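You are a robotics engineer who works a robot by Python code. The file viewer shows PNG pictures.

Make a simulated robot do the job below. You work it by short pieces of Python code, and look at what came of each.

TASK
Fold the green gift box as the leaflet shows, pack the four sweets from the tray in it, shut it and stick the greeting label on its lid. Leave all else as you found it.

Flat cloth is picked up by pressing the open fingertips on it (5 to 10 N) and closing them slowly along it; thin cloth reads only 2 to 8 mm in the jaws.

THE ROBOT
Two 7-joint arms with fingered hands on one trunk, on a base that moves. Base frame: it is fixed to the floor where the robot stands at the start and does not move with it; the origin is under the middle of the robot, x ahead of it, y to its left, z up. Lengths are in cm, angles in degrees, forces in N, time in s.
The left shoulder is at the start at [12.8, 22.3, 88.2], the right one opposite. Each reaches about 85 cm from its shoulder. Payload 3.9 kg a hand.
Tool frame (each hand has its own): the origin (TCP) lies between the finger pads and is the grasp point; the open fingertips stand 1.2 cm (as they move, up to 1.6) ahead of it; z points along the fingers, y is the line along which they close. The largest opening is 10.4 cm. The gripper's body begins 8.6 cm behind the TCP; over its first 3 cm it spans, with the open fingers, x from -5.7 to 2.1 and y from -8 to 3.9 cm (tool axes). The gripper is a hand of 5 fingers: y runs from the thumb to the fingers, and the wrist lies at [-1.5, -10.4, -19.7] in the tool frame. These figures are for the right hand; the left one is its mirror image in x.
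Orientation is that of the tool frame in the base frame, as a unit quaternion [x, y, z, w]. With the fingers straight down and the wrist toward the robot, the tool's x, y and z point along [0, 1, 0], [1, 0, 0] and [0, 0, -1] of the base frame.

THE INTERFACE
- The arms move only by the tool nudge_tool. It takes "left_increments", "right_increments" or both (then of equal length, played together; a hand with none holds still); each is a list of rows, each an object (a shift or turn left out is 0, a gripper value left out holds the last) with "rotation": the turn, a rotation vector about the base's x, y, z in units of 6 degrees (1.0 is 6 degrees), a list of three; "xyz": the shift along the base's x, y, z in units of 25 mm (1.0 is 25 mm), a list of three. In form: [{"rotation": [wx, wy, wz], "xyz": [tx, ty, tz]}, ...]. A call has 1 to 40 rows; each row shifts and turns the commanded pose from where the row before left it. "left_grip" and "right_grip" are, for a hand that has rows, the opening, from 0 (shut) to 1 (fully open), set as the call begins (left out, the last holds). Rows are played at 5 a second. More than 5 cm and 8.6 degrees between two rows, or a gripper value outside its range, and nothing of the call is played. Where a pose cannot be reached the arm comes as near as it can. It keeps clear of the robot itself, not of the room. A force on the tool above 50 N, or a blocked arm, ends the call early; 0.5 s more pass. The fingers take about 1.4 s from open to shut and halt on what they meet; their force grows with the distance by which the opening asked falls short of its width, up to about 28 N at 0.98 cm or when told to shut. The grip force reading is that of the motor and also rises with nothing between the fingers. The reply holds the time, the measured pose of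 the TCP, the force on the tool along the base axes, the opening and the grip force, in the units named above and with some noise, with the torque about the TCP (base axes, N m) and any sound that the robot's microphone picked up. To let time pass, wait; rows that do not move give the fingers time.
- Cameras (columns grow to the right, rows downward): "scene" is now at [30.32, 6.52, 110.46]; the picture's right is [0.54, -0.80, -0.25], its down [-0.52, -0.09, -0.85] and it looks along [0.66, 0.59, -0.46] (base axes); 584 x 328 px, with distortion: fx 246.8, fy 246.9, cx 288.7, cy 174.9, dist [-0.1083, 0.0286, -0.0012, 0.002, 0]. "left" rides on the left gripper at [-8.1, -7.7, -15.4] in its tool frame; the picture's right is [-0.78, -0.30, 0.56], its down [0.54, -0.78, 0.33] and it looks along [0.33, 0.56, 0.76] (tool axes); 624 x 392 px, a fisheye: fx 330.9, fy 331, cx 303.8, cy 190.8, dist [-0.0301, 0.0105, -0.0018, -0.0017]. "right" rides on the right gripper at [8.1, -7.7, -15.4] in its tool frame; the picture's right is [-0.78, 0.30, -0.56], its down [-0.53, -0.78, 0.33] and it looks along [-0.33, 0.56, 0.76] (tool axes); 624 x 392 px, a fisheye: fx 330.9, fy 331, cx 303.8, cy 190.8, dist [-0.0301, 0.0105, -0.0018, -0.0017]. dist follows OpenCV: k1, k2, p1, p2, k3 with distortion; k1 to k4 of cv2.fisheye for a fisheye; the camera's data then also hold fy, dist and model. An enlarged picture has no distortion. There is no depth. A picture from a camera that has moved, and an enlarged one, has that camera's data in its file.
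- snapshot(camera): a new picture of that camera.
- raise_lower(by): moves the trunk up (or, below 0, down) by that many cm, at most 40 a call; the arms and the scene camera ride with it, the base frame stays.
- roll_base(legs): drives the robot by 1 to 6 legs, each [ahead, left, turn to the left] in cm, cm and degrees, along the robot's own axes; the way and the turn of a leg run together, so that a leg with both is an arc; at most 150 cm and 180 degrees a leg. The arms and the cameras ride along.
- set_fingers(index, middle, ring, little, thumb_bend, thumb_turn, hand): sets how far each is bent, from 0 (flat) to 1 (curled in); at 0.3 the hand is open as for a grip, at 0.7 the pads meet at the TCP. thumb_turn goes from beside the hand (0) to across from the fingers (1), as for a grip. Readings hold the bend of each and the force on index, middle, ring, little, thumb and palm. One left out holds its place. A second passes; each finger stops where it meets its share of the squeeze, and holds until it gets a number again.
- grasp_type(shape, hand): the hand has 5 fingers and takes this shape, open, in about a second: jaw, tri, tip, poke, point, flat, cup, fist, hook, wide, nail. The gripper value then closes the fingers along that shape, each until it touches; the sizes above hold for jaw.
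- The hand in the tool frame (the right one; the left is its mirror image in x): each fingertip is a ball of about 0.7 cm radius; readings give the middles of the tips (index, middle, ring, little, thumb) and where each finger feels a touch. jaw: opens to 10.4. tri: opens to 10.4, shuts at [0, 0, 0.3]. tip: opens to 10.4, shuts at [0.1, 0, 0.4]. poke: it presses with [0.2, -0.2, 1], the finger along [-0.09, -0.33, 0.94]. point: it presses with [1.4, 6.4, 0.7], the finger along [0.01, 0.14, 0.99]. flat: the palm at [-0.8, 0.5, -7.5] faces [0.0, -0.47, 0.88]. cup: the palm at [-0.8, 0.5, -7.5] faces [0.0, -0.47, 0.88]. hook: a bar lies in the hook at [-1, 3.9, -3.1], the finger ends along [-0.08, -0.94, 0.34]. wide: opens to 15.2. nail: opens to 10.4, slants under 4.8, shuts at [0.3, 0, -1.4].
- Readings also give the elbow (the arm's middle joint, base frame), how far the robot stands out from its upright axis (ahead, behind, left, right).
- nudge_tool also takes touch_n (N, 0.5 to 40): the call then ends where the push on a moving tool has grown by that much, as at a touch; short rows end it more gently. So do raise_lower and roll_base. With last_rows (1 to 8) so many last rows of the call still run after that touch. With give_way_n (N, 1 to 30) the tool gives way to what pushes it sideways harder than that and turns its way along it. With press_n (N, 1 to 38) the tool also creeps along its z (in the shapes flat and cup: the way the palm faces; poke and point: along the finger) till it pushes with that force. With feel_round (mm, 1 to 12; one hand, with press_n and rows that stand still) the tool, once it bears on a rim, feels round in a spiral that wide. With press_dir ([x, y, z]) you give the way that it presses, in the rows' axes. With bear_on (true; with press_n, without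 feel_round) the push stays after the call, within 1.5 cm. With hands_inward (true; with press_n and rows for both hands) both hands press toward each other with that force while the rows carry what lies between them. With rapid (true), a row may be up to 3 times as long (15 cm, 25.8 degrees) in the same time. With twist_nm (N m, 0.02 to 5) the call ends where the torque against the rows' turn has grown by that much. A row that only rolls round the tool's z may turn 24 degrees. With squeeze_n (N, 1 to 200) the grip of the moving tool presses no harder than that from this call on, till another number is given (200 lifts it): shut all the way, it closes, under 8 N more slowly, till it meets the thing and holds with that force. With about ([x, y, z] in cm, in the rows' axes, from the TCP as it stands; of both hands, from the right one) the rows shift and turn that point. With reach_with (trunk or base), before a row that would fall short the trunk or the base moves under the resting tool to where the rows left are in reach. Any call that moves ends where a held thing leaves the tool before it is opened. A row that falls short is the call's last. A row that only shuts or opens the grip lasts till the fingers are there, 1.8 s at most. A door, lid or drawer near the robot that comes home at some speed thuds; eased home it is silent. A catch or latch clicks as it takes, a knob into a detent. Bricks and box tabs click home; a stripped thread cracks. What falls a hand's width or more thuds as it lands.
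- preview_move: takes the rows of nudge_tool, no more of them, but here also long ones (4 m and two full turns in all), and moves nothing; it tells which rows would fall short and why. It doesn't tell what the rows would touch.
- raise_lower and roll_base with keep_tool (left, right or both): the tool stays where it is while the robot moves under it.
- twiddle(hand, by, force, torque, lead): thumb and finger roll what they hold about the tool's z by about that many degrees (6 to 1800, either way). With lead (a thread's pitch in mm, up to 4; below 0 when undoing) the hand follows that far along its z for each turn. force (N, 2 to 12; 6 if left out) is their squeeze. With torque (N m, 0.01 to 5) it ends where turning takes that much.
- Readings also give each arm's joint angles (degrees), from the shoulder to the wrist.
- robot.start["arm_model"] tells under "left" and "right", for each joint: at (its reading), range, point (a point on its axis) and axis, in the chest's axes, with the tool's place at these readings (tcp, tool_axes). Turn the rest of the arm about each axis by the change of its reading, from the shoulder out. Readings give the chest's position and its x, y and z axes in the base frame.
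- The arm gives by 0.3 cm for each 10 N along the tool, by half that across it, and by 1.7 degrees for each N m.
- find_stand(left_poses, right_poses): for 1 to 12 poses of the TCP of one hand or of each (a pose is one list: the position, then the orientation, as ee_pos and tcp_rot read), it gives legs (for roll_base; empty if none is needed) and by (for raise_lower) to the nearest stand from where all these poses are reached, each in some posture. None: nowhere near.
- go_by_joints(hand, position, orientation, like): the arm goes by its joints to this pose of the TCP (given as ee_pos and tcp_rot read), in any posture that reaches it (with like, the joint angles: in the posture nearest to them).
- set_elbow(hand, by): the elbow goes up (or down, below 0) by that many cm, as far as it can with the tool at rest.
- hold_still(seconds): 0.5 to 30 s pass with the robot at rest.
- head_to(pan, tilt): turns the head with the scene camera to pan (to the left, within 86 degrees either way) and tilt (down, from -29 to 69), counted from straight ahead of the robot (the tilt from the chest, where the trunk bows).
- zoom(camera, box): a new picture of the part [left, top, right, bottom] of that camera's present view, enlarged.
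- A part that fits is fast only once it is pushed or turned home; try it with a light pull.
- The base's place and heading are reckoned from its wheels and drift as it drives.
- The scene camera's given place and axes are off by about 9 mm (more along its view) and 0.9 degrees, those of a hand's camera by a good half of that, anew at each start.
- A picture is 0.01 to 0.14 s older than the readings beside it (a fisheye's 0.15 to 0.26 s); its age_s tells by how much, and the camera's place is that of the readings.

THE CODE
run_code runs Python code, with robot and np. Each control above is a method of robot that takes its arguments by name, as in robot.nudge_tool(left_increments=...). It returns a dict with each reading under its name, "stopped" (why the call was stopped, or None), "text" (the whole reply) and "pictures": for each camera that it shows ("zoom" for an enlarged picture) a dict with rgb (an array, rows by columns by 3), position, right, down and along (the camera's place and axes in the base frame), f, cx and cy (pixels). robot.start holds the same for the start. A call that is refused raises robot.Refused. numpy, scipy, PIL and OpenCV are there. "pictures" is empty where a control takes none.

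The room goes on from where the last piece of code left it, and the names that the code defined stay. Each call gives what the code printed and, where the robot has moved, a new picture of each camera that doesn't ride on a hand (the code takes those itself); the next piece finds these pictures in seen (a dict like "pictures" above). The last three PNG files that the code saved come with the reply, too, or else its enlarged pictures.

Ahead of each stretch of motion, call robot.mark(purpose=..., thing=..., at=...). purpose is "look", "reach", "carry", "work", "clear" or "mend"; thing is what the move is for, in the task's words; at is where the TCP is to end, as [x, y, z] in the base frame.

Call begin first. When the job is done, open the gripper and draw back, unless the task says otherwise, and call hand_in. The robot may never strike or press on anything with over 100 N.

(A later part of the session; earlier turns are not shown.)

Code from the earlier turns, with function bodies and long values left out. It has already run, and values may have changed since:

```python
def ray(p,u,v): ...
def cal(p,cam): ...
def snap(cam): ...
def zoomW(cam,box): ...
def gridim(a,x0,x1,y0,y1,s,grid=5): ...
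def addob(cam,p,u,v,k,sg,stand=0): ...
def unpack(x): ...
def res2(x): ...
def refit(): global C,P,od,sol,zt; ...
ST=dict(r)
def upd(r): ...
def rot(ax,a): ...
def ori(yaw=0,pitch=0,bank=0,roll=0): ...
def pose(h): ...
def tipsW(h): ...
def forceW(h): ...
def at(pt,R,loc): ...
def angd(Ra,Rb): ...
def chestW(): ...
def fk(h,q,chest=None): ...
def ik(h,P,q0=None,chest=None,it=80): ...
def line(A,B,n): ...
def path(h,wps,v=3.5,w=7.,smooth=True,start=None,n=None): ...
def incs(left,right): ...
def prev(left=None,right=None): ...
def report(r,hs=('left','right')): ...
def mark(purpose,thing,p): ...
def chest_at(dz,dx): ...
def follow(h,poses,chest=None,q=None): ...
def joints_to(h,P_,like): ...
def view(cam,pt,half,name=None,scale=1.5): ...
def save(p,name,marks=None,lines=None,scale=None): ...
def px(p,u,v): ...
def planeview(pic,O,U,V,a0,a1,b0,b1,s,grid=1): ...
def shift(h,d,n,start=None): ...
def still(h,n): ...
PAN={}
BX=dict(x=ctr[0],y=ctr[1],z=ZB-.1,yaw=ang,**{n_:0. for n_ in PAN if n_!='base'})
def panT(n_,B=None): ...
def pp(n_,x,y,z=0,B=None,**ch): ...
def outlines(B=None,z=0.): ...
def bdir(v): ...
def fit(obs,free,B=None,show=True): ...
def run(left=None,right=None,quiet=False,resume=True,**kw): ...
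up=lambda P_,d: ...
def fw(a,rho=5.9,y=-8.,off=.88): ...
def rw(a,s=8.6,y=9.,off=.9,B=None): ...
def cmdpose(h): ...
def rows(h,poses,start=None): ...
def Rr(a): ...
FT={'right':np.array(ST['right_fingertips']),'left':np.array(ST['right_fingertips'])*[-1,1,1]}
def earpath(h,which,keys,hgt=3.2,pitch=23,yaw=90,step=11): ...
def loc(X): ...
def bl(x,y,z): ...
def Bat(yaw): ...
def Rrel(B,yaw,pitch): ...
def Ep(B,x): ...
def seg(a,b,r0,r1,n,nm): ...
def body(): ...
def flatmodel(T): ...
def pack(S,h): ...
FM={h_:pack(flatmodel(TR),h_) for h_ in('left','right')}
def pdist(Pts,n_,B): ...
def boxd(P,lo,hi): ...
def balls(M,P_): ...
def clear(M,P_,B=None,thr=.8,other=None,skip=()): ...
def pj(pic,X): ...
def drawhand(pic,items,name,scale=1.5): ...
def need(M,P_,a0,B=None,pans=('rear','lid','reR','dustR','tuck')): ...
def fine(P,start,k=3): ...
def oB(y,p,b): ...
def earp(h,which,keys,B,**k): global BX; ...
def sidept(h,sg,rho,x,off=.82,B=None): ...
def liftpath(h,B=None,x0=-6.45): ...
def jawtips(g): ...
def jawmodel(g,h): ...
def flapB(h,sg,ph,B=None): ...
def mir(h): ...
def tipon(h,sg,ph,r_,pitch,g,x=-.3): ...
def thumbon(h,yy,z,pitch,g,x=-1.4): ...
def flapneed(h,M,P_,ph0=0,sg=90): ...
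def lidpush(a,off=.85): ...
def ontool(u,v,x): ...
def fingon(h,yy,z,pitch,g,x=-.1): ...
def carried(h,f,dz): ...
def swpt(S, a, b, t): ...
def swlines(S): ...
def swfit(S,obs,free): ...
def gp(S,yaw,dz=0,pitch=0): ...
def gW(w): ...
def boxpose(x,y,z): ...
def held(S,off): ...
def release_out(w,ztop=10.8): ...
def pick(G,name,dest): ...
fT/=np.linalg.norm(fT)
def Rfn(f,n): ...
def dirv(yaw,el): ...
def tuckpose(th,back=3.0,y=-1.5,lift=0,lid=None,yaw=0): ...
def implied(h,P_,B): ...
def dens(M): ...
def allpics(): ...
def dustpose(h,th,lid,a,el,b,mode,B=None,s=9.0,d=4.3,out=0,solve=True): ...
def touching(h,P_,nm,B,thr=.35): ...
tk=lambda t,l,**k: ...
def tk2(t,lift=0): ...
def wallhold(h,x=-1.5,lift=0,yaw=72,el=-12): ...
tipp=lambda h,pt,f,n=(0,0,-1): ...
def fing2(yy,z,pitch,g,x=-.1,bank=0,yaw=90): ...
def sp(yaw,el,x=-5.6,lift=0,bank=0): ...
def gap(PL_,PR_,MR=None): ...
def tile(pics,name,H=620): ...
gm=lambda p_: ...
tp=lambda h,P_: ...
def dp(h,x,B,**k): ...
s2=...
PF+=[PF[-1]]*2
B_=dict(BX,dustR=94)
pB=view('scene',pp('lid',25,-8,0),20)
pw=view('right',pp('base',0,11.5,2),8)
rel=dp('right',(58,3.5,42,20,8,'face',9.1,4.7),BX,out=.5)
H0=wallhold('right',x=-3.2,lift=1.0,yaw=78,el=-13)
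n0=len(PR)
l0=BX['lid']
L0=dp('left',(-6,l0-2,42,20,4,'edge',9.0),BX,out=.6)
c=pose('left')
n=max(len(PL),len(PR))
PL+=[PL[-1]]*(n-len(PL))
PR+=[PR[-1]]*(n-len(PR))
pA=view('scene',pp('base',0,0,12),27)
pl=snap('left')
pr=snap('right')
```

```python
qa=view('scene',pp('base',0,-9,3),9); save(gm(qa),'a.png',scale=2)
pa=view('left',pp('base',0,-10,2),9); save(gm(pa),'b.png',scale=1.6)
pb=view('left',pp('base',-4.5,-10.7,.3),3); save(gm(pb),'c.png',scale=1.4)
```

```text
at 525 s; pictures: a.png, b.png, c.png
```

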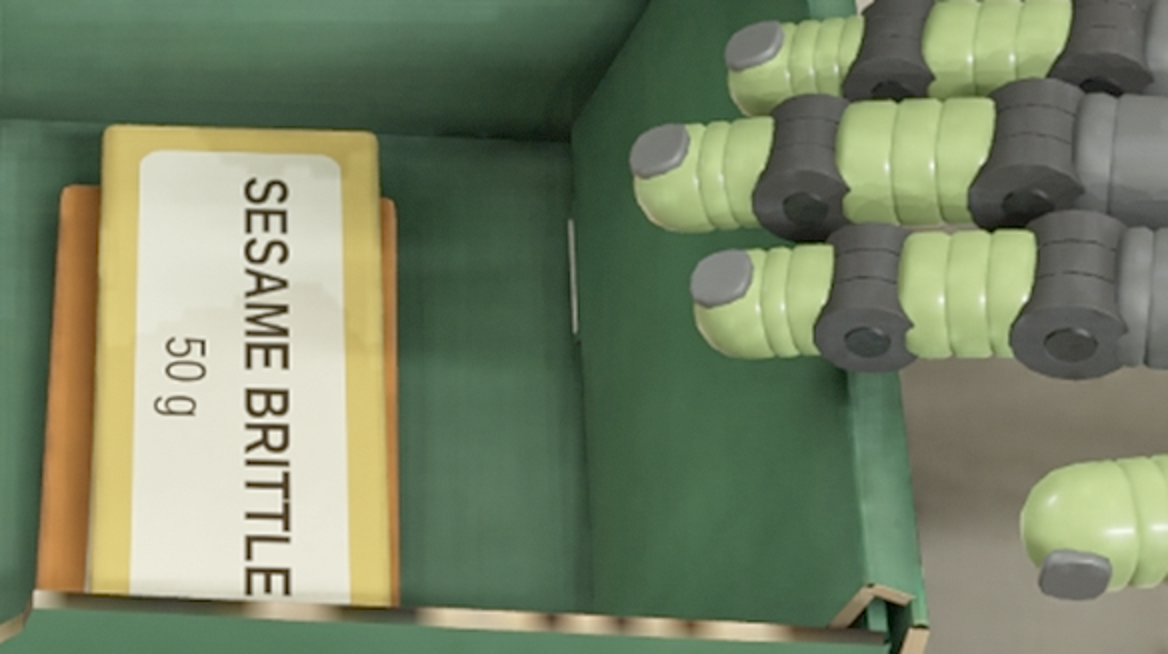

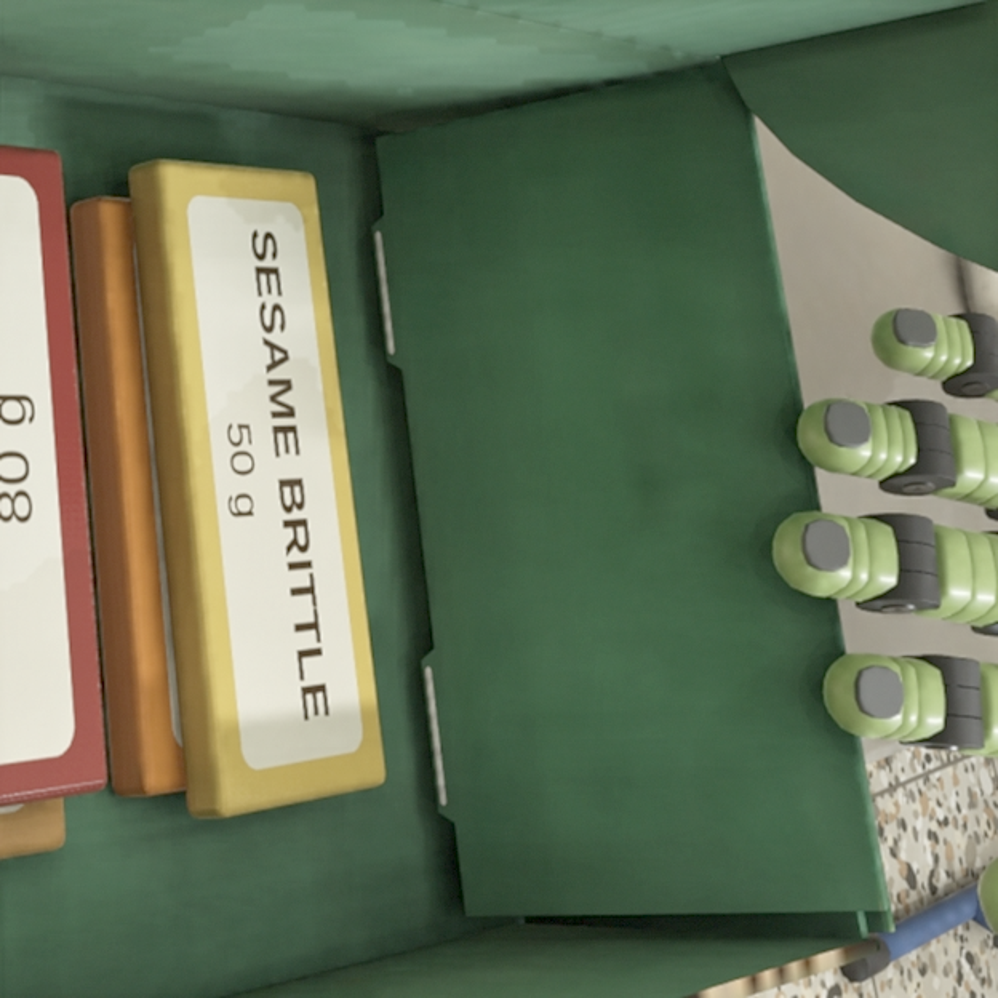

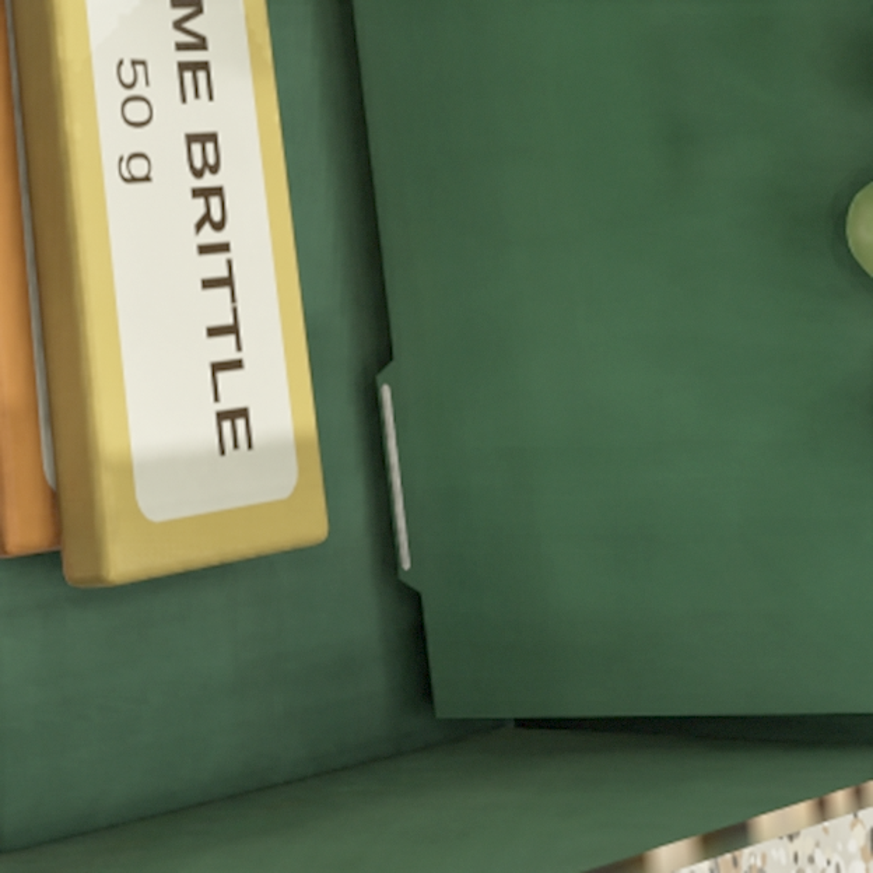

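```python
BX.update(spineR=62,inR=103)
obs=[(px(pA,343,611),'base',-7.87,12.15),(px(pA,820,636),'base',-7.87,-12.15),(px(pA,313,519),'sideL',-8,19.95),(px(pA,850,546),'sideR',-8,-19.95),(px(pA,577,549),'front',-14.5,0),(px(pA,211,99),'dustL',27.9,17.95),(px(pA,930,204),'dustR',27.9,-17.95),(px(pA,903,300),'dustR',22.3,-17.95),(px(pA,336,40),'lid',30.9,11.15),(px(pA,850,52),'lid',30.9,-11.15),(px(pA,331,70),'tuck',36.4,10.7),(px(pA,858,85),'tuck',36.4,-10.7),
(px(pr,465,384),'sideR',-8,-12.15),(px(pr,752,520),'sideR',8,-12.15),(px(pr,1048,170),'dustR',27.9,-17.95),(px(pr,943,277),'dustR',22.3,-17.95),
(px(pl,408,727),'sideL',-8,12.15),(px(pl,767,313),'dustL',30.3,11.15),(px(pl,918,516),'dustR',27.9,-17.95),(px(pl,987,502),'tuck',38.1,-8.8),
(px(pa,377,138),'inR',7.3,-28.1),(px(pa,466,914),'inR',-7.3,-28.1),(px(pa,378,231),'inR',5.5,-28.33),(px(pa,443,805),'inR',-5.5,-28.33),(px(pa,892,930),'sideR',-8,-19.95),
(px(qa,571,220),'inR',5.5,-28.33),(px(qa,576,332),'inR',2.8,-28.33),(px(qa,872,588),'inR',-7.6,-20.55),(px(qa,907,601),'spineR',-7.6,-19.95)]
fit(obs,['x','y','yaw','front','rear','lid','tuck','dustR','dustL','sideR','spineR','inR'])
print(loc([pp('inR',4,-28.35),pp('inR',0,-20.55)]), loc(tipsW('right')).round(1))
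qz=view('scene',pp('base',-7.5,-11.8,7.6),2.2); save(gm(qz),'a.png',lines=outlines(BX),scale=2)
qy=view('scene',pp('base',-7.5,11.8,7.6),2.2); save(gm(qy),'b.png',lines=outlines(BX),scale=2)
```

```text
{'x': 45.14, 'y': 0.17, 'yaw': -5.45, 'front': 91.6, 'rear': 84.27, 'lid': 9.45, 'tuck': 67.77, 'dustR': 60.61, 'dustL': 6.67, 'sideR': 68.77, 'spineR': 215.8, 'inR': -38.3} res [0.22 0.55 0.26 2.51 0.23 0.17 0.02 0.07 0.57 0.26 0.45 0.14 0.88 0.29 0.17 0.16 0.35 0.25 0.15 0.46 1.04 0.72 0.74 0.47 0.68 0.3  0.5  1.31 2.1 ]
[[  4.02 -12.05  -0.45]
 [  0.   -15.21   6.73]] [[ -3.6 -10.3   9.4]
 [ -1.4  -9.6   9.2]
 [  0.7 -10.9   9.3]
 [  2.4 -13.8   9.5]
 [ -7.3 -14.3   9.6]]
at 525 s; pictures: a.png, b.png
```

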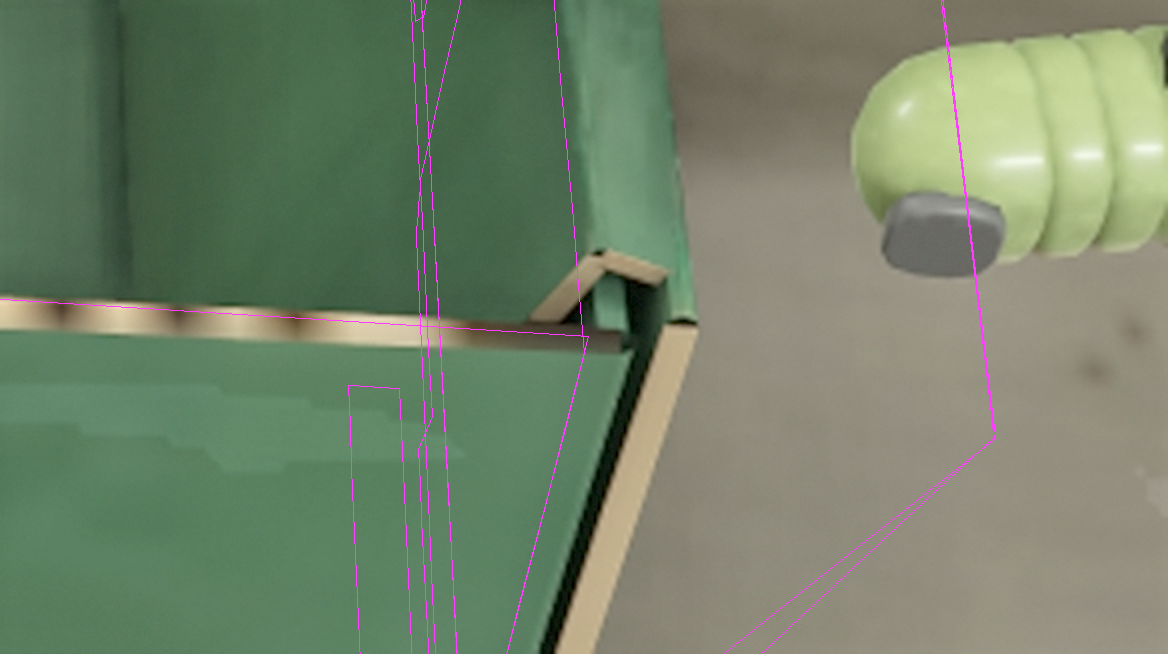

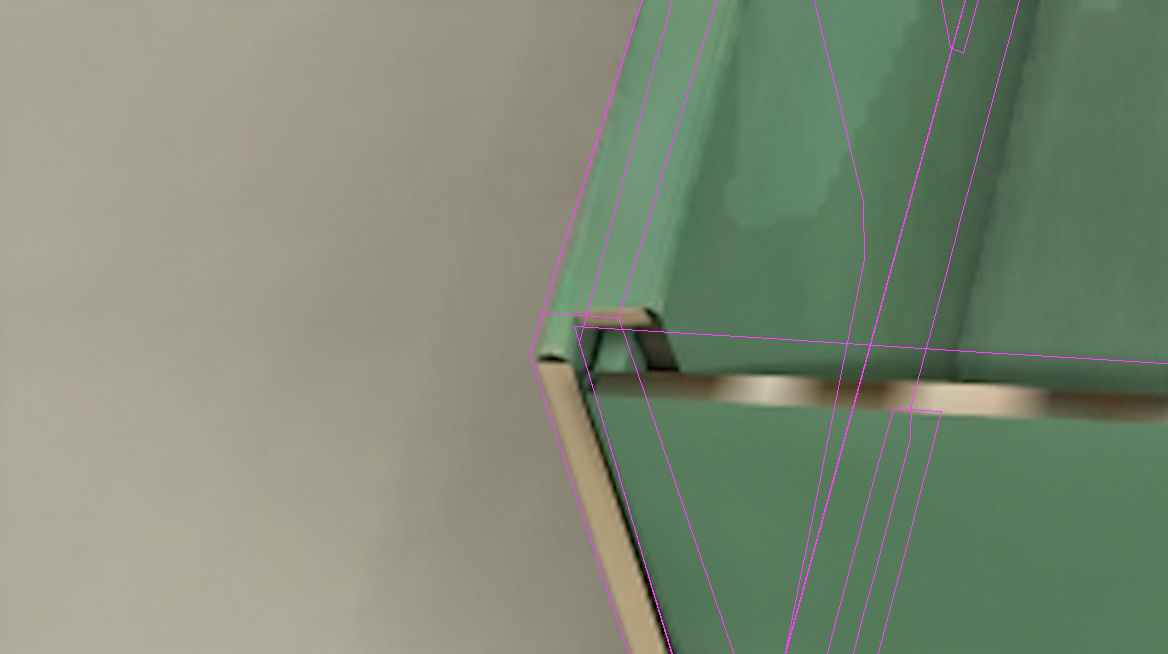

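```python
pa['scale']=1.6; qa['scale']=2; qz['scale']=2; qy['scale']=2
BX.update(x=45.4,y=.1,yaw=-4,front=88,rear=88,lid=5,tuck=68,dustR=60,dustL=0,sideR=89,spineR=65,inR=100)
obs=obs[:20]+[(px(pa,377,138),'inR',7.3,-28.1),(px(pa,466,914),'inR',-7.3,-28.1),(px(pa,378,231),'inR',5.5,-28.33),(px(pa,443,805),'inR',-5.5,-28.33),(px(pa,892,930),'sideR',-8,-19.95),
(px(qa,571,220),'inR',5.5,-28.33),(px(qa,576,332),'inR',2.8,-28.33),(px(qz,600,262),'inR',-7.6,-20.55),(px(qz,665,281),'spineR',-7.6,-19.95),(px(qz,682,326),'sideR',-8,-19.95),(px(qy,552,362),'sideL',-8,19.95)]
fit(obs,['x','y','yaw','front','rear','lid','tuck','dustR','dustL','sideR','spineR','inR'])
print(loc([pp('inR',4,-28.35),pp('inR',0,-20.55)]), loc(tipsW('right')).round(1))
def slope(p_,a_,b_):
    out=[]
    for u,v in(a_,b_):
        o,d=ray(*px(p_,u,v)); o=loc([o])[0]; d=d@panT('base')[0]; out.append(o+d*(-7.6-o[0])/d[0])
    e=out[1]-out[0]; return np.degrees(np.arctan2(e[2],abs(e[1]))).round(1),e.round(2)
print('R spine',slope(qz,(665,281),(603,261)),'R in',slope(qz,(597,264),(545,316)),'L spine',slope(qy,(577,317),(650,316)),'L in',slope(qy,(647,320),(665,368)))
```

```text
{'x': 45.52, 'y': 0.11, 'yaw': -4.29, 'front': 88.13, 'rear': 88.19, 'lid': 5.43, 'tuck': 67.95, 'dustR': 61.43, 'dustL': 2.58, 'sideR': 88.23, 'spineR': 74.53, 'inR': 87.67} res [0.04 0.07 0.03 0.05 0.03 0.01 0.16 0.2  0.35 0.1  0.45 0.2  0.22 0.12 0.17 0.16 0.25 0.07 0.02 0.4  0.06 0.07 0.08 0.15 0.07 0.15 0.08 0.13 0.15 0.16 0.17]
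[[  4.02  -9.26   0.63]
 [ -0.   -11.88   8.02]] [[ -4.2 -10.2   9.4]
 [ -1.9  -9.5   9.2]
 [  0.1 -10.9   9.3]
 [  1.8 -13.8   9.5]
 [ -8.  -14.1   9.6]]
R spine (np.float64(22.9), array([0.  , 0.51, 0.21])) R in (np.float64(-67.2), array([ 0.  ,  0.29, -0.68])) L spine (np.float64(5.5), array([-0.  , -0.59,  0.06])) L in (np.float64(-87.4), array([ 0.  , -0.03, -0.61]))
at 525 s; pictures: none, as the robot has not moved
```

```python
t=wallhold('right',x=-2.0,lift=.25,yaw=84,el=-13); t=up(t,rot('z',BX['yaw'])@np.array([0,.3,0])); print(t[0]-pose('right')[0])
mark('mend','right inner wall of the gift box',t[0])
r=run(right=line(pose('right'),t,3),quiet=True,resume=False); print(loc(tipsW('right')).round(1),forceW('right'))
r=run(right=still('right',14),press_n=27,press_dir=[0,0,-1],bear_on=True); print(loc(tipsW('right')).round(1),ST['right_bend'])
qz=view('scene',pp('base',-7.5,-11.8,7.6),2.2); qz['scale']=1.5; save(gm(qz),'a.png')
pa=view('left',pp('base',0,-10,2),9); pa['scale']=1.4; save(gm(pa),'b.png')
```

```text
[ 0.8  -0.07 -0.92]
[[ -4.  -10.3   8.5]
 [ -1.7  -9.4   8.3]
 [  0.4 -10.6   8.4]
 [  2.3 -13.4   8.5]
 [ -7.4 -14.5   8.6]] [0.18 0.89 0.4 ]
t 529.8 stopped: None
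  >> left_mean force: [-0.1, -0.06, 0.09]
  >> right_mean force: [-1.62, -0.24, 20.81]
  >> right_still pressing with: 27
  >> right_touch: [[1.17, 8.26, -3.24], [-1.11, 8.54, -3.16], [-3.33, 8.78, -3.0], -, -]
  >> right joints allow a turn about the tool's z of: [50.0, -140.0]
  >> stops so far: 1, the hardest at 54 N
  right p [ 40.72 -17.05  81.32] z [ 0.1   0.48 -0.87] y [0.15 0.86 0.49] F [ 0.62  3.58 29.4 ] w 9.61 ff [13.5, 6.0, 10.5, 0.0, 0.0, 0.0]
[[ -4.1 -10.2   7.9]
 [ -1.7  -9.6   7.7]
 [  0.4 -10.5   8. ]
 [  2.3 -13.3   8. ]
 [ -7.4 -14.4   7.8]] [0.0, 0.03, 0.01, 0.0, 0.32, 0.0]
at 530 s; pictures: scene, a.png, b.png
```

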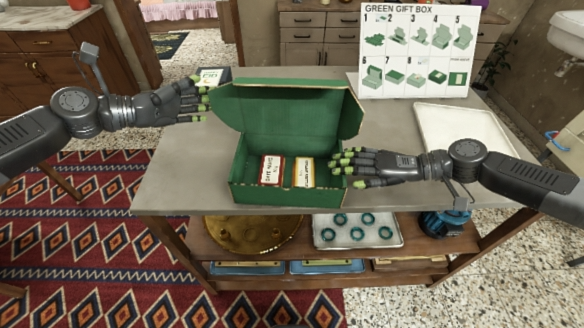

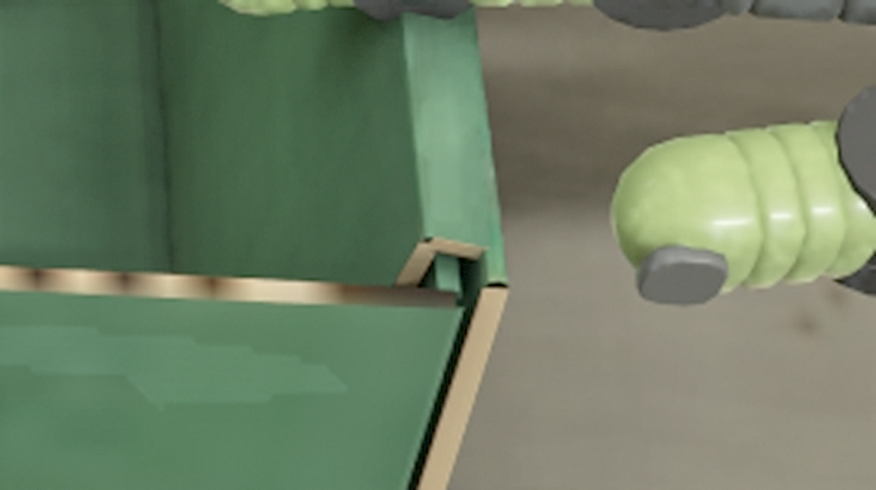

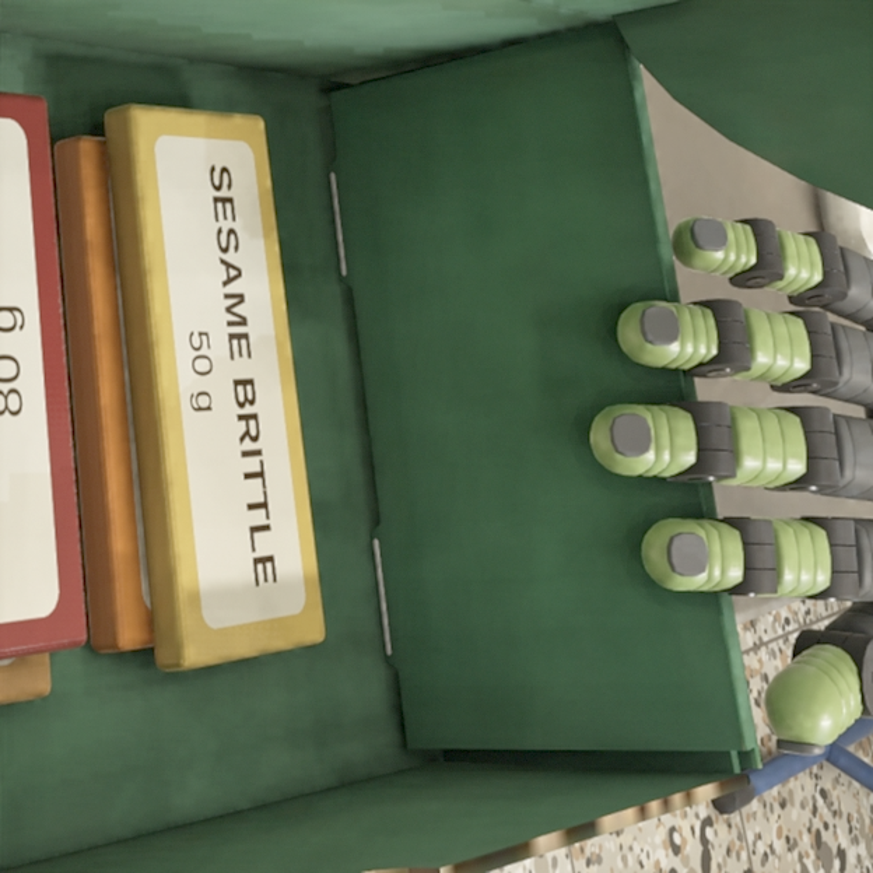

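```python
l0=BX['lid']
sL=[(0,l0,42,20,4,'edge',9.0),(16,l0-1,40,20,4,'edge',9.0),(33,l0-2,37,20,4,'edge',9.1),(48,l0,35,20,5,'edge',9.1)]
PF=path('left',[dp('left',x,BX) for x in sL],v=1.0,w=4)
print(tipsW('left')[1],[tp('left',dp('left',x,BX)).round(1) for x in sL])
s2=[(60,l0+1,35,20,6,'face',9.0,5.0),(73,l0+1,37,20,8,'face',9.1,4.8),(85,l0+1,39,20,9,'face',9.1),(94,l0+1,40,20,9,'face',9.1)]
mark('work','left dust flap of the lid',dp('left',s2[-1],BX)[0])
r=run(left=PF,touch_n=12,resume=False); print(len(PF),forceW('right'))
B_=dict(BX,dustL=48)
pl=snap('left'); save(pl,'a.png',lines=outlines(B_),scale=2)
pB=view('scene',pp('lid',25,8,0),20); save(pB,'b.png',lines=outlines(B_),scale=2)
```

```text
[57.85 17.42 95.9 ] [array([56.9, 16.8, 96.1]), array([55.2, 16.7, 96.1]), array([53.4, 16.2, 96.2]), array([51.8, 15.3, 95.9])]
t 533.1 stopped: None
  >> left_touch: [-, -, [3.42, 9.0, -2.18], -, -]
  >> right_still pressing with: 27
  >> right_touch: [[1.18, 8.23, -3.27], [-1.1, 8.54, -3.2], [-3.25, 8.72, -3.05], -, -]
  >> left joints allow a turn about the tool's z of: [0.0, -150.0]
  >> stops so far: 1, the hardest at 54 N
  left p [ 42.14  12.98 100.05] z [-0.01 -0.99 -0.15] y [ 0.95  0.04 -0.32] F [ 1.46  1.95 -0.8 ] w 9.58 ff [0.0, 0.1, 2.0, 0.0, 0.1, 0.0]
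9 [ 0.19  2.88 27.  ]
at 533 s; pictures: scene, a.png, b.png
```

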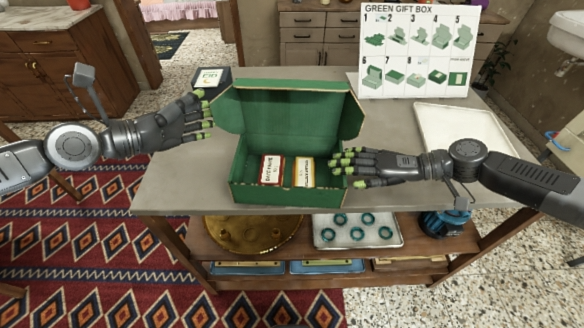

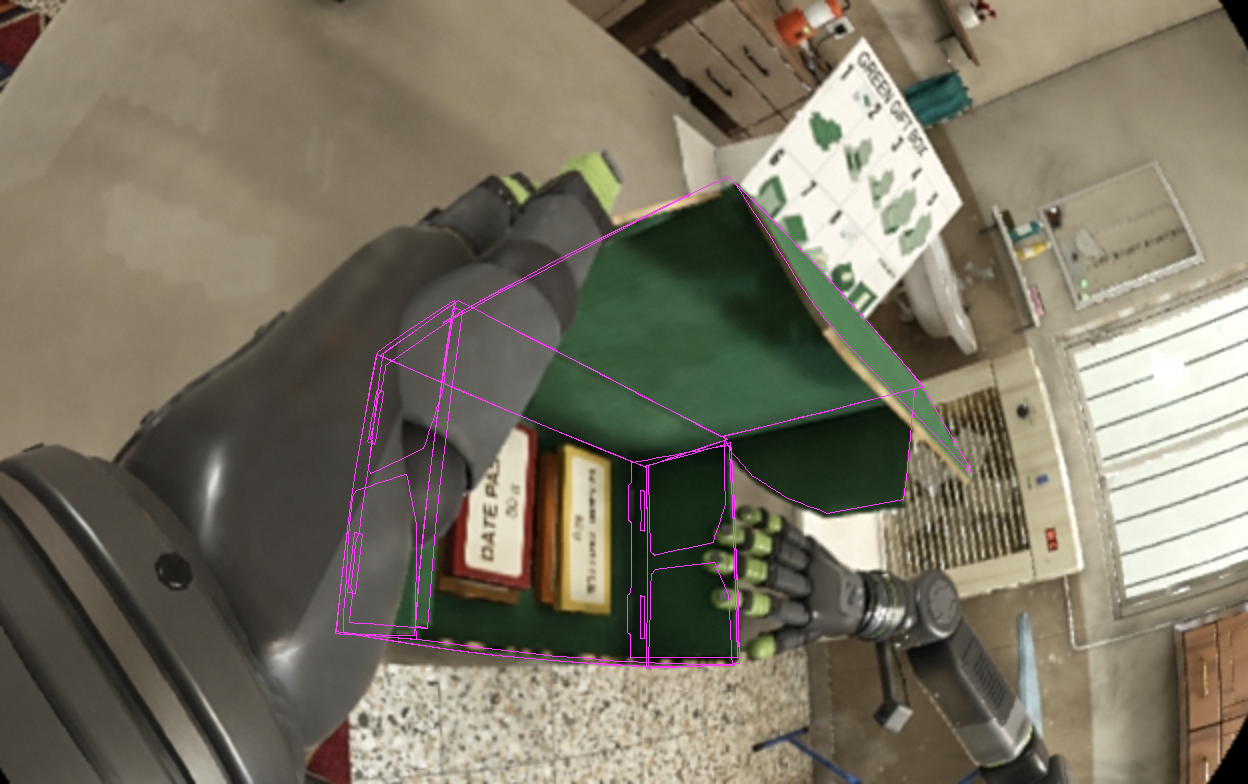

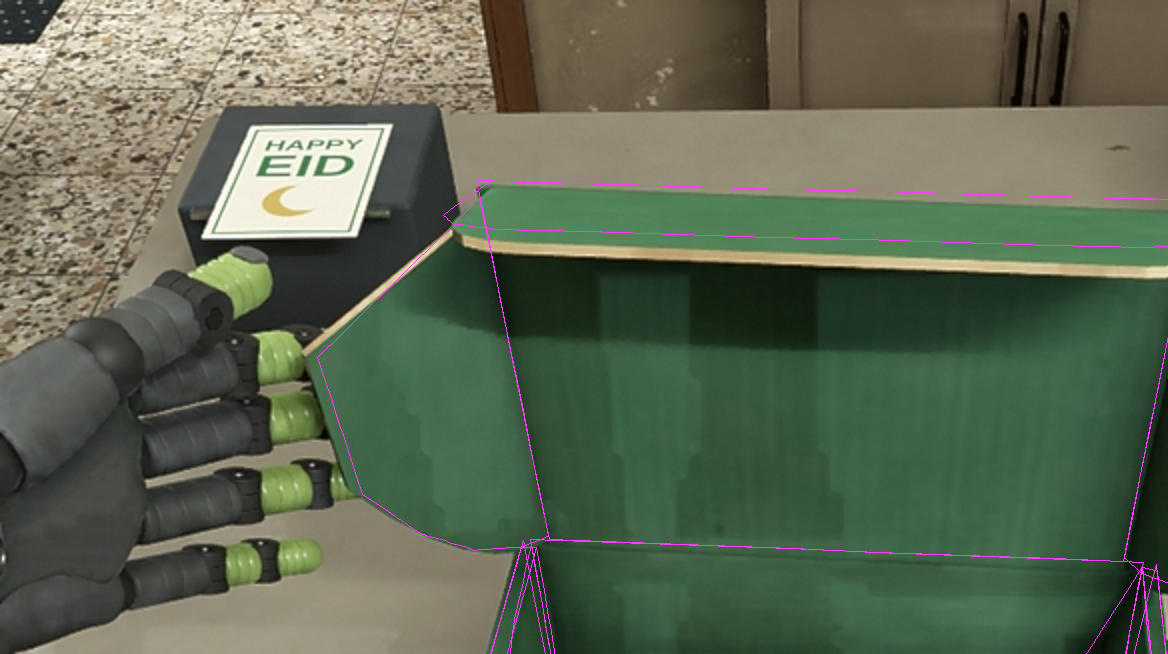

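```python
PF=path('left',[dp('left',x,BX) for x in s2],v=1.1,w=4); PF+=[PF[-1]]*2
r=run(left=PF,touch_n=8,resume=False)
pl=snap('left'); save(pl,'a.png',lines=outlines(dict(BX,dustL=94)),scale=2)
BX.update(dustL=61,spineR=80,inR=89,sideR=89)
def pushp(y,z=2.7,x=.5,yaw=-58,el=-42,bank=0):
    f=dirv(BX['yaw']+yaw,el); R=rot(f,bank)@Rfn(f,[0,0,-1]); return at(pp('base',x,y,z),R,FT['left'][1])
def swclear(P_,M=None):
    M=M or FM['left']; X=loc(balls(M,P_)); return round(min((boxd(X,[-5.3,-6.2,0],[6.2,-.6,1.8])-M[1]).min(),(boxd(X,[-5.3,1.5,0],[6.3,7.6,2.4])-M[1]).min()),1)
for yaw in(-50,-62,-75):
  for el in(-35,-45,-55):
    for x in(0,2):
        P_=pushp(-10.6,x=x,yaw=yaw,el=el); P0=pushp(-8.6,x=x,yaw=yaw,el=el); q_,e,ea,J=ik('left',P_)
        print(yaw,el,x,clear(FM['left'],P0,BX,1.0,skip=('inR','feR','reR')),clear(FM['left'],P_,BX,1.0,skip=('inR','feR','reR','sideR')),swclear(P0),gap(P_,pose('right'),FM['right'])[0],q_.round(0)[[1,3,5]],round(e,1))
```

```text
t 535.9 stopped: None
  >> left_mean force: [-2.08, 0.19, -0.44]
  >> left_touch: [-, [0.97, 10.62, -1.44], [3.05, 9.36, -1.35], -, -]
  >> right_mean force: [-2.35, -0.11, 27.06]
  >> right_still pressing with: 27
  >> right_touch: [[1.17, 8.2, -3.34], [-1.1, 8.45, -3.19], [-3.31, 8.64, -3.05], -, -]
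  >> left joints allow a turn about the tool's z of: [10.0, -140.0]
  >> stops so far: 1, the hardest at 54 N
  left p [ 39.45  10.14 101.41] z [-0.08 -0.99 -0.1 ] y [ 0.93 -0.04 -0.36] F [ 1.71  2.39 -0.2 ] w 9.58 ff [0.0, 1.3, 0.5, 0.1, 0.0, 0.0]
-50 -35 0 ['front/thumbtip -0.7+'] ['front/thumbtip -0.7+'] 0.6 1.4 [ 31. 112. -55.] 0.0
-50 -35 2 ['front/thenar -0.8+'] ['front/thenar -0.8+'] 0.6 1.1 [ 29. 107. -53.] 0.0
-50 -45 0 ['front/thumb -0.9+'] ['front/thumb -0.9+'] 0.8 0.5 [ 26. 107. -64.] 0.0
-50 -45 2 ['front/thumb 0.6+'] ['front/thumb 0.6+'] 0.8 0.0 [ 24. 102. -63.] 0.0
-50 -55 0 ['front/thumb -0.1+'] ['front/thumb -0.1+', 'spineR/thumbtip 0.5+'] 0.9 -0.4 [ 20.  99. -71.] 0.0
-50 -55 2 [] ['spineR/thumbtip 0.5+'] 0.9 -1.1 [ 18.  95. -71.] 0.0
-62 -35 0 ['front/thumb -1.1+'] ['front/thumb -1.1+'] 0.7 1.8 [ 32. 105. -51.] 0.0
-62 -35 2 ['front/thenar 0.4+'] ['front/thenar 0.4+'] 0.7 1.4 [ 30. 100. -51.] 0.0
-62 -45 0 ['front/thumb -0.6+'] ['front/thumb -0.6+'] 0.9 1.1 [ 27. 101. -62.] 0.0
-62 -45 2 [] [] 0.9 0.5 [ 25.  96. -62.] 0.0
-62 -55 0 ['front/thumb 0.2+'] ['front/thumb 0.2+'] 1.0 0.2 [ 21.  94. -71.] 0.0
-62 -55 2 ['tuck/wrist 0.1+'] ['tuck/wrist 0.1+'] 1.0 -0.5 [ 19.  89. -72.] 0.0
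-75 -35 0 ['front/thenar 0.2+'] ['front/thenar 0.1+'] 0.9 2.1 [ 30.  94. -57.] 0.0
-75 -35 2 ['dustL/wrist 0.0+'] [] 0.9 1.9 [ 27.  89. -58.] 0.0
-75 -45 0 ['front/thumb 0.5+', 'tuck/wrist 0.6+'] ['front/thumb 0.5+', 'tuck/wrist 0.5+'] 1.1 1.4 [ 25.  92. -65.] 0.0
-75 -45 2 ['tuck/wrist -1.0+'] ['tuck/wrist -1.1+'] 1.1 1.1 [ 23.  86. -66.] 0.0
-75 -55 0 ['front/thumb 0.8+', 'tuck/wrist -1.2+'] ['front/thumb 0.8+', 'tuck/wrist -1.2+'] 1.2 0.5 [ 20.  87. -73.] 0.0
-75 -55 2 ['tuck/wrist -3.2+'] ['tuck/wrist -3.2+'] 1.2 0.3 [ 18.  82. -74.] 0.0
at 536 s; pictures: scene, a.png
```

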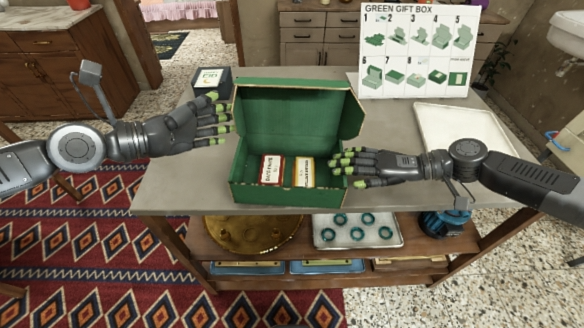

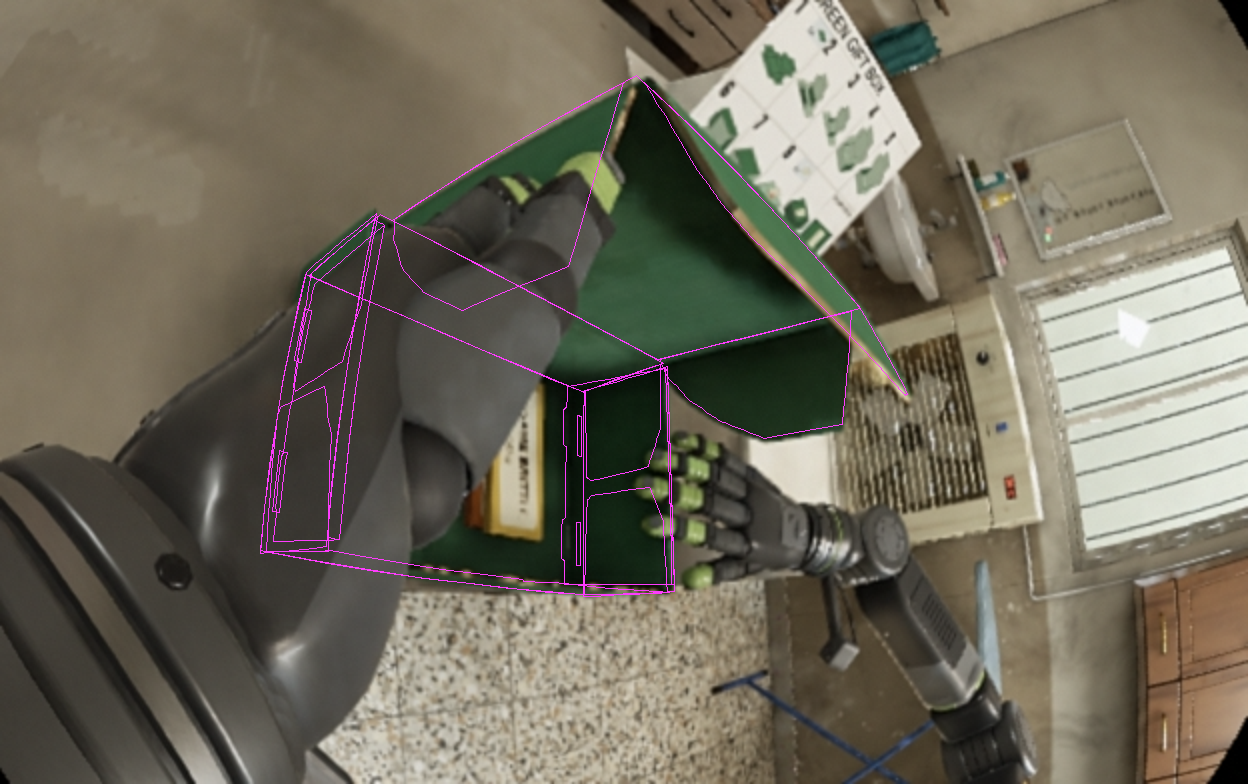

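```python
def minclear(P_,skip=('inR','feR','reR','sideR','spineR','base'),B=None):
    B=B or BX; X=balls(FM['left'],P_); return min((pdist(X,n_,B)[0]-FM['left'][1]).min() for n_ in PAN if n_ not in skip)
res=[]
for yaw in(-58,-64,-70):
  for el in(-34,-39,-44):
    for x in(1.,2.,3.):
      for bank in(-15,0,15):
        P1=pushp(-10.7,2.8,x,yaw,el,bank); P0=pushp(-8.6,3.0,x,yaw,el,bank)
        sc=(round(min(minclear(P1),minclear(P0)),1),swclear(P0),gap(P1,pose('right'),FM['right'])[0]); res.append((min(sc),sc,yaw,el,x,bank))
res.sort(key=lambda t:(-t[0],-sum(t[1])))
for t in res[:6]: print(t)
_,_,yw,el_,x_,bk=res[0]
P0=pushp(-8.6,3.0,x_,yw,el_,bk); f_=P0[1]@fT
relL=dp('left',(57,l0,42,20,8,'face',9.1,4.7),BX,out=.5)
PLa=path('left',[relL],v=1.3)
PLb=path('left',[tipp('left',[44.5,15,96],dirv(-52,-24),dirv(-142,-25)),(P0[0]-f_*12+[-1,0,1.5],Rfn(dirv(BX['yaw']+yw,el_+4),dirv(-150,-72))),(P0[0]-f_*5+[0,0,.5],P0[1]),P0],v=2.6,start=relL)
for k,a_ in enumerate(PLb): print(k,tp('left',a_).round(1),clear(FM['left'],a_,BX,1.2),swclear(a_),gap(a_,pose('right'),FM['right'])[0])
r=prev(left=PLa+PLb)
```

```text
(np.float64(1.5), (np.float64(1.8), np.float64(1.5), np.float64(1.8)), -70, -39, 2.0, 15)
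(np.float64(1.4), (np.float64(1.4), np.float64(1.5), np.float64(2.1)), -64, -34, 3.0, 15)
(np.float64(1.3), (np.float64(1.6), np.float64(1.3), np.float64(2.2)), -70, -34, 2.0, 15)
(np.float64(1.3), (np.float64(1.3), np.float64(1.6), np.float64(1.6)), -64, -39, 3.0, 15)
(np.float64(1.2), (np.float64(1.2), np.float64(1.7), np.float64(1.2)), -64, -44, 3.0, 15)
(np.float64(1.2), (np.float64(1.2), np.float64(1.5), np.float64(1.2)), -58, -39, 3.0, 15)
0 [49.5 15.3 96.7] ['dustL/middle 0.6-'] 14.5 25.2
1 [48.2 15.5 96.6] ['dustL/middle 0.2-'] 14.5 25.1
2 [47.  15.7 96.5] ['dustL/middle 0.9-'] 14.5 25.0
3 [45.9 15.7 96.3] [] 14.5 24.8
4 [45.  15.5 96.2] [] 14.4 24.6
5 [44.6 15.2 96.1] [] 14.2 24.2
6 [44.5 14.5 95.9] [] 13.8 23.4
7 [44.8 13.4 95.7] [] 13.2 22.4
8 [45.3 12.1 95.4] [] 12.5 21.1
9 [46.  10.6 95.2] [] 11.7 19.7
10 [46.7  8.9 94.8] ['dustL/little 0.6+'] 10.9 18.1
11 [47.4  7.2 94.3] ['dustL/little -0.2+'] 10.3 16.4
12 [47.9  5.4 93.7] ['dustL/little -0.6+'] 9.7 14.6
13 [48.2  3.8 92.9] ['dustL/little -0.7+'] 9.2 12.9
14 [48.1  2.3 92.1] ['dustL/palm -0.4+'] 8.5 11.2
15 [47.8  1.  91.5] ['dustL/palm 0.0+'] 8.1 9.8
16 [47.4 -0.3 90.7] ['dustL/palm 0.6+'] 7.6 8.4
17 [47.  -1.4 89.9] [] 7.1 7.0
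18 [46.6 -2.6 89. ] [] 6.3 5.7
19 [46.2 -3.7 88. ] [] 5.3 4.6
20 [45.8 -4.9 86.9] [] 4.2 3.7
21 [46.2 -6.  85.8] [] 3.1 3.1
22 [46.5 -7.3 84.5] [] 1.9 3.1
23 [46.9 -8.7 83.2] ['inR/middle 1.2-'] 1.5 3.1
PREVIEW every row is in reach
left fingertips at the last pose, as now bent (base frame): [[99.3, 8.4, 83.2], [99.4, 11.0, 83.1], [97.3, 12.3, 83.5], [95.0, 13.4, 85.7], [97.1, 3.9, 84.9]]
at 536 s; pictures: scene
```

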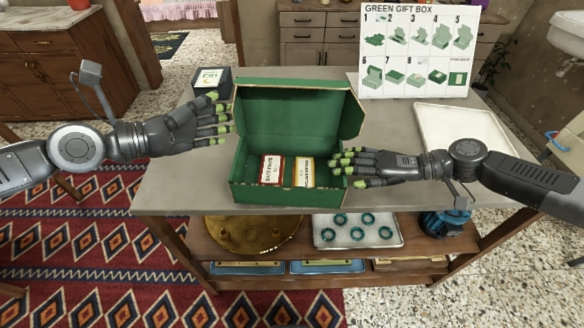

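```python
Rm=rot(dirv(BX['yaw']-62,-36),8)@Rfn(dirv(BX['yaw']-62,-36),[0,0,-1])
relL=dp('left',(55,l0,44,20,8,'face',9.1,4.9),BX,out=.9)
PLa=path('left',[relL],v=1.4)
WPS=[tipp('left',[44,15,96],dirv(-54,-24),dirv(-144,-25)),at([42.6,4,94],Rm,FT['left'][1]),at([44.2,-3,89.3],P0[1],FT['left'][1]),(P0[0]-f_*3+[-.3,0,.3],P0[1]),P0]
PLb=path('left',WPS,v=2.8,start=relL)
ok=True
for k,a_ in enumerate(PLb):
    c=clear(FM['left'],a_,BX,1.0); g_=gap(a_,pose('right'),FM['right'])[0]
    if c or g_<2: print(k,tp('left',a_).round(1),c,swclear(a_),g_)
r=prev(left=PLa+PLb); print(len(PLa+PLb))
```

```text
0 [49.6 15.7 96.7] ['dustL/middle 1.0-'] 14.7 25.6
1 [48.3 15.8 96.5] ['dustL/middle 0.5-'] 14.6 25.4
2 [47.  15.8 96.3] ['dustL/middle 1.0-'] 14.5 25.1
PREVIEW every row is in reach
left fingertips at the last pose, as now bent (base frame): [[99.3, 8.3, 83.2], [99.3, 10.9, 83.1], [97.3, 12.3, 83.5], [95.0, 13.3, 85.7], [97.1, 3.9, 84.9]]
32
at 536 s; pictures: scene
```

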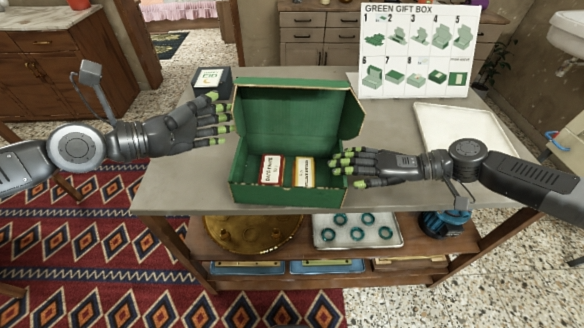

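```python
mark('mend','right inner wall of the gift box',P0[0])
r=run(left=PLa+PLb,resume=True); print(loc(tipsW('left')).round(1),forceW('right'))
pr=snap('right'); save(pr,'a.png',lines=outlines(BX),scale=1.6)
pl=snap('left'); save(gm(dict(pl,scale=2)),'b.png',lines=outlines(BX),scale=2)
```

```text
t 542.8 stopped: None
  >> right_still pressing with: 27
  >> right_touch: [[1.15, 8.41, -3.3], [-1.13, 8.63, -3.18], [-3.3, 8.75, -3.06], -, -]
  >> left joints allow a turn about the tool's z of: [160.0, -170.0]
  >> stops so far: 1, the hardest at 54 N
  left p [44.65  1.38 81.34] z [ 0.2   0.06 -0.98] y [ 0.12 -0.99 -0.04] F [-1.3  -0.11  0.3 ] w 9.58 ff [0.1, 0.1, 0.0, 0.2, 0.1, 0.0]
[[-0.8 -8.7  3. ]
 [ 1.8 -9.2  2.8]
 [ 3.7 -7.9  3.8]
 [ 5.1 -5.5  5.5]
 [-4.7 -5.5  4.8]] [ 0.76  3.01 28.2 ]
at 543 s; pictures: scene, a.png, b.png
```

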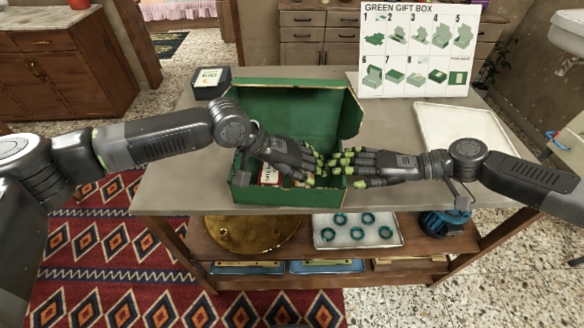

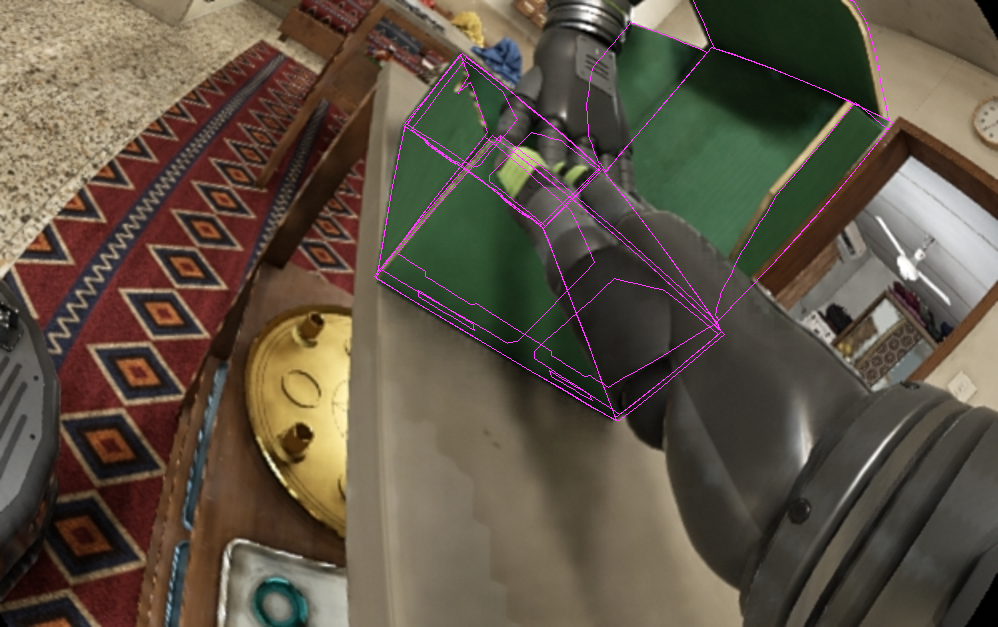

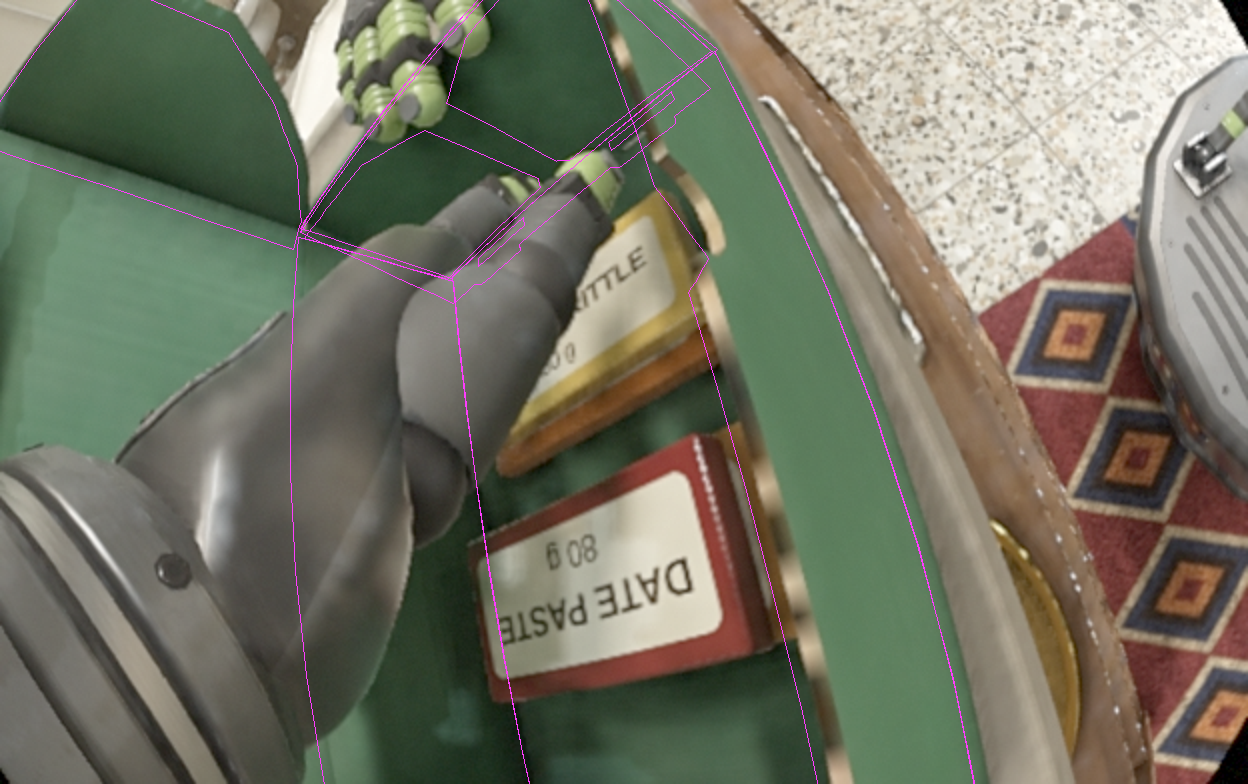

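```python
r=run(right=still('right',4),press_n=15,press_dir=[0,0,-1],bear_on=True,quiet=True); print(forceW('right'),[l for l in r['text'].split('\n') if 'heard' in l])
dY=rot('z',BX['yaw'])@np.array([0,-1.,0])
r=run(left=shift('left',dY*2.2+[0,0,.15],7),touch_n=13,resume=False); print(loc(tipsW('left')).round(1),forceW('right'))
pa=view('left',pp('base',-4.5,-11,.3),3.5); pa['scale']=1.3; save(gm(pa),'a.png',lines=outlines(BX)[-4:])
qz=view('scene',pp('base',-7.5,-11.8,7.6),2.2); qz['scale']=1.5; save(gm(qz),'b.png')
```

```text
[ 1.44  3.84 18.  ] []
t 546.0 stopped: None
  >> left_touch: [-, [0.64, 10.97, -1.31], -, -, -]
  >> right_still pressing with: 15
  >> right_touch: [[1.21, 8.19, -3.26], -, [-3.41, 8.56, -3.07], -, -]
  >> left joints allow a turn about the tool's z of: [160.0, -170.0]
  >> stops so far: 1, the hardest at 54 N
  left p [44.75 -0.3  81.78] z [ 0.2   0.05 -0.98] y [ 0.12 -0.99 -0.02] F [-2.13  9.72  4.6 ] w 9.58 ff [0.0, 10.1, 0.1, 0.1, 0.1, 0.0]
[[ -0.6 -10.3   3.6]
 [  2.  -10.3   3. ]
 [  4.   -9.6   4.4]
 [  5.3  -7.1   6.1]
 [ -4.4  -7.1   5.3]] [-0.01 -1.99 13.  ]
at 546 s; pictures: scene, a.png, b.png
```

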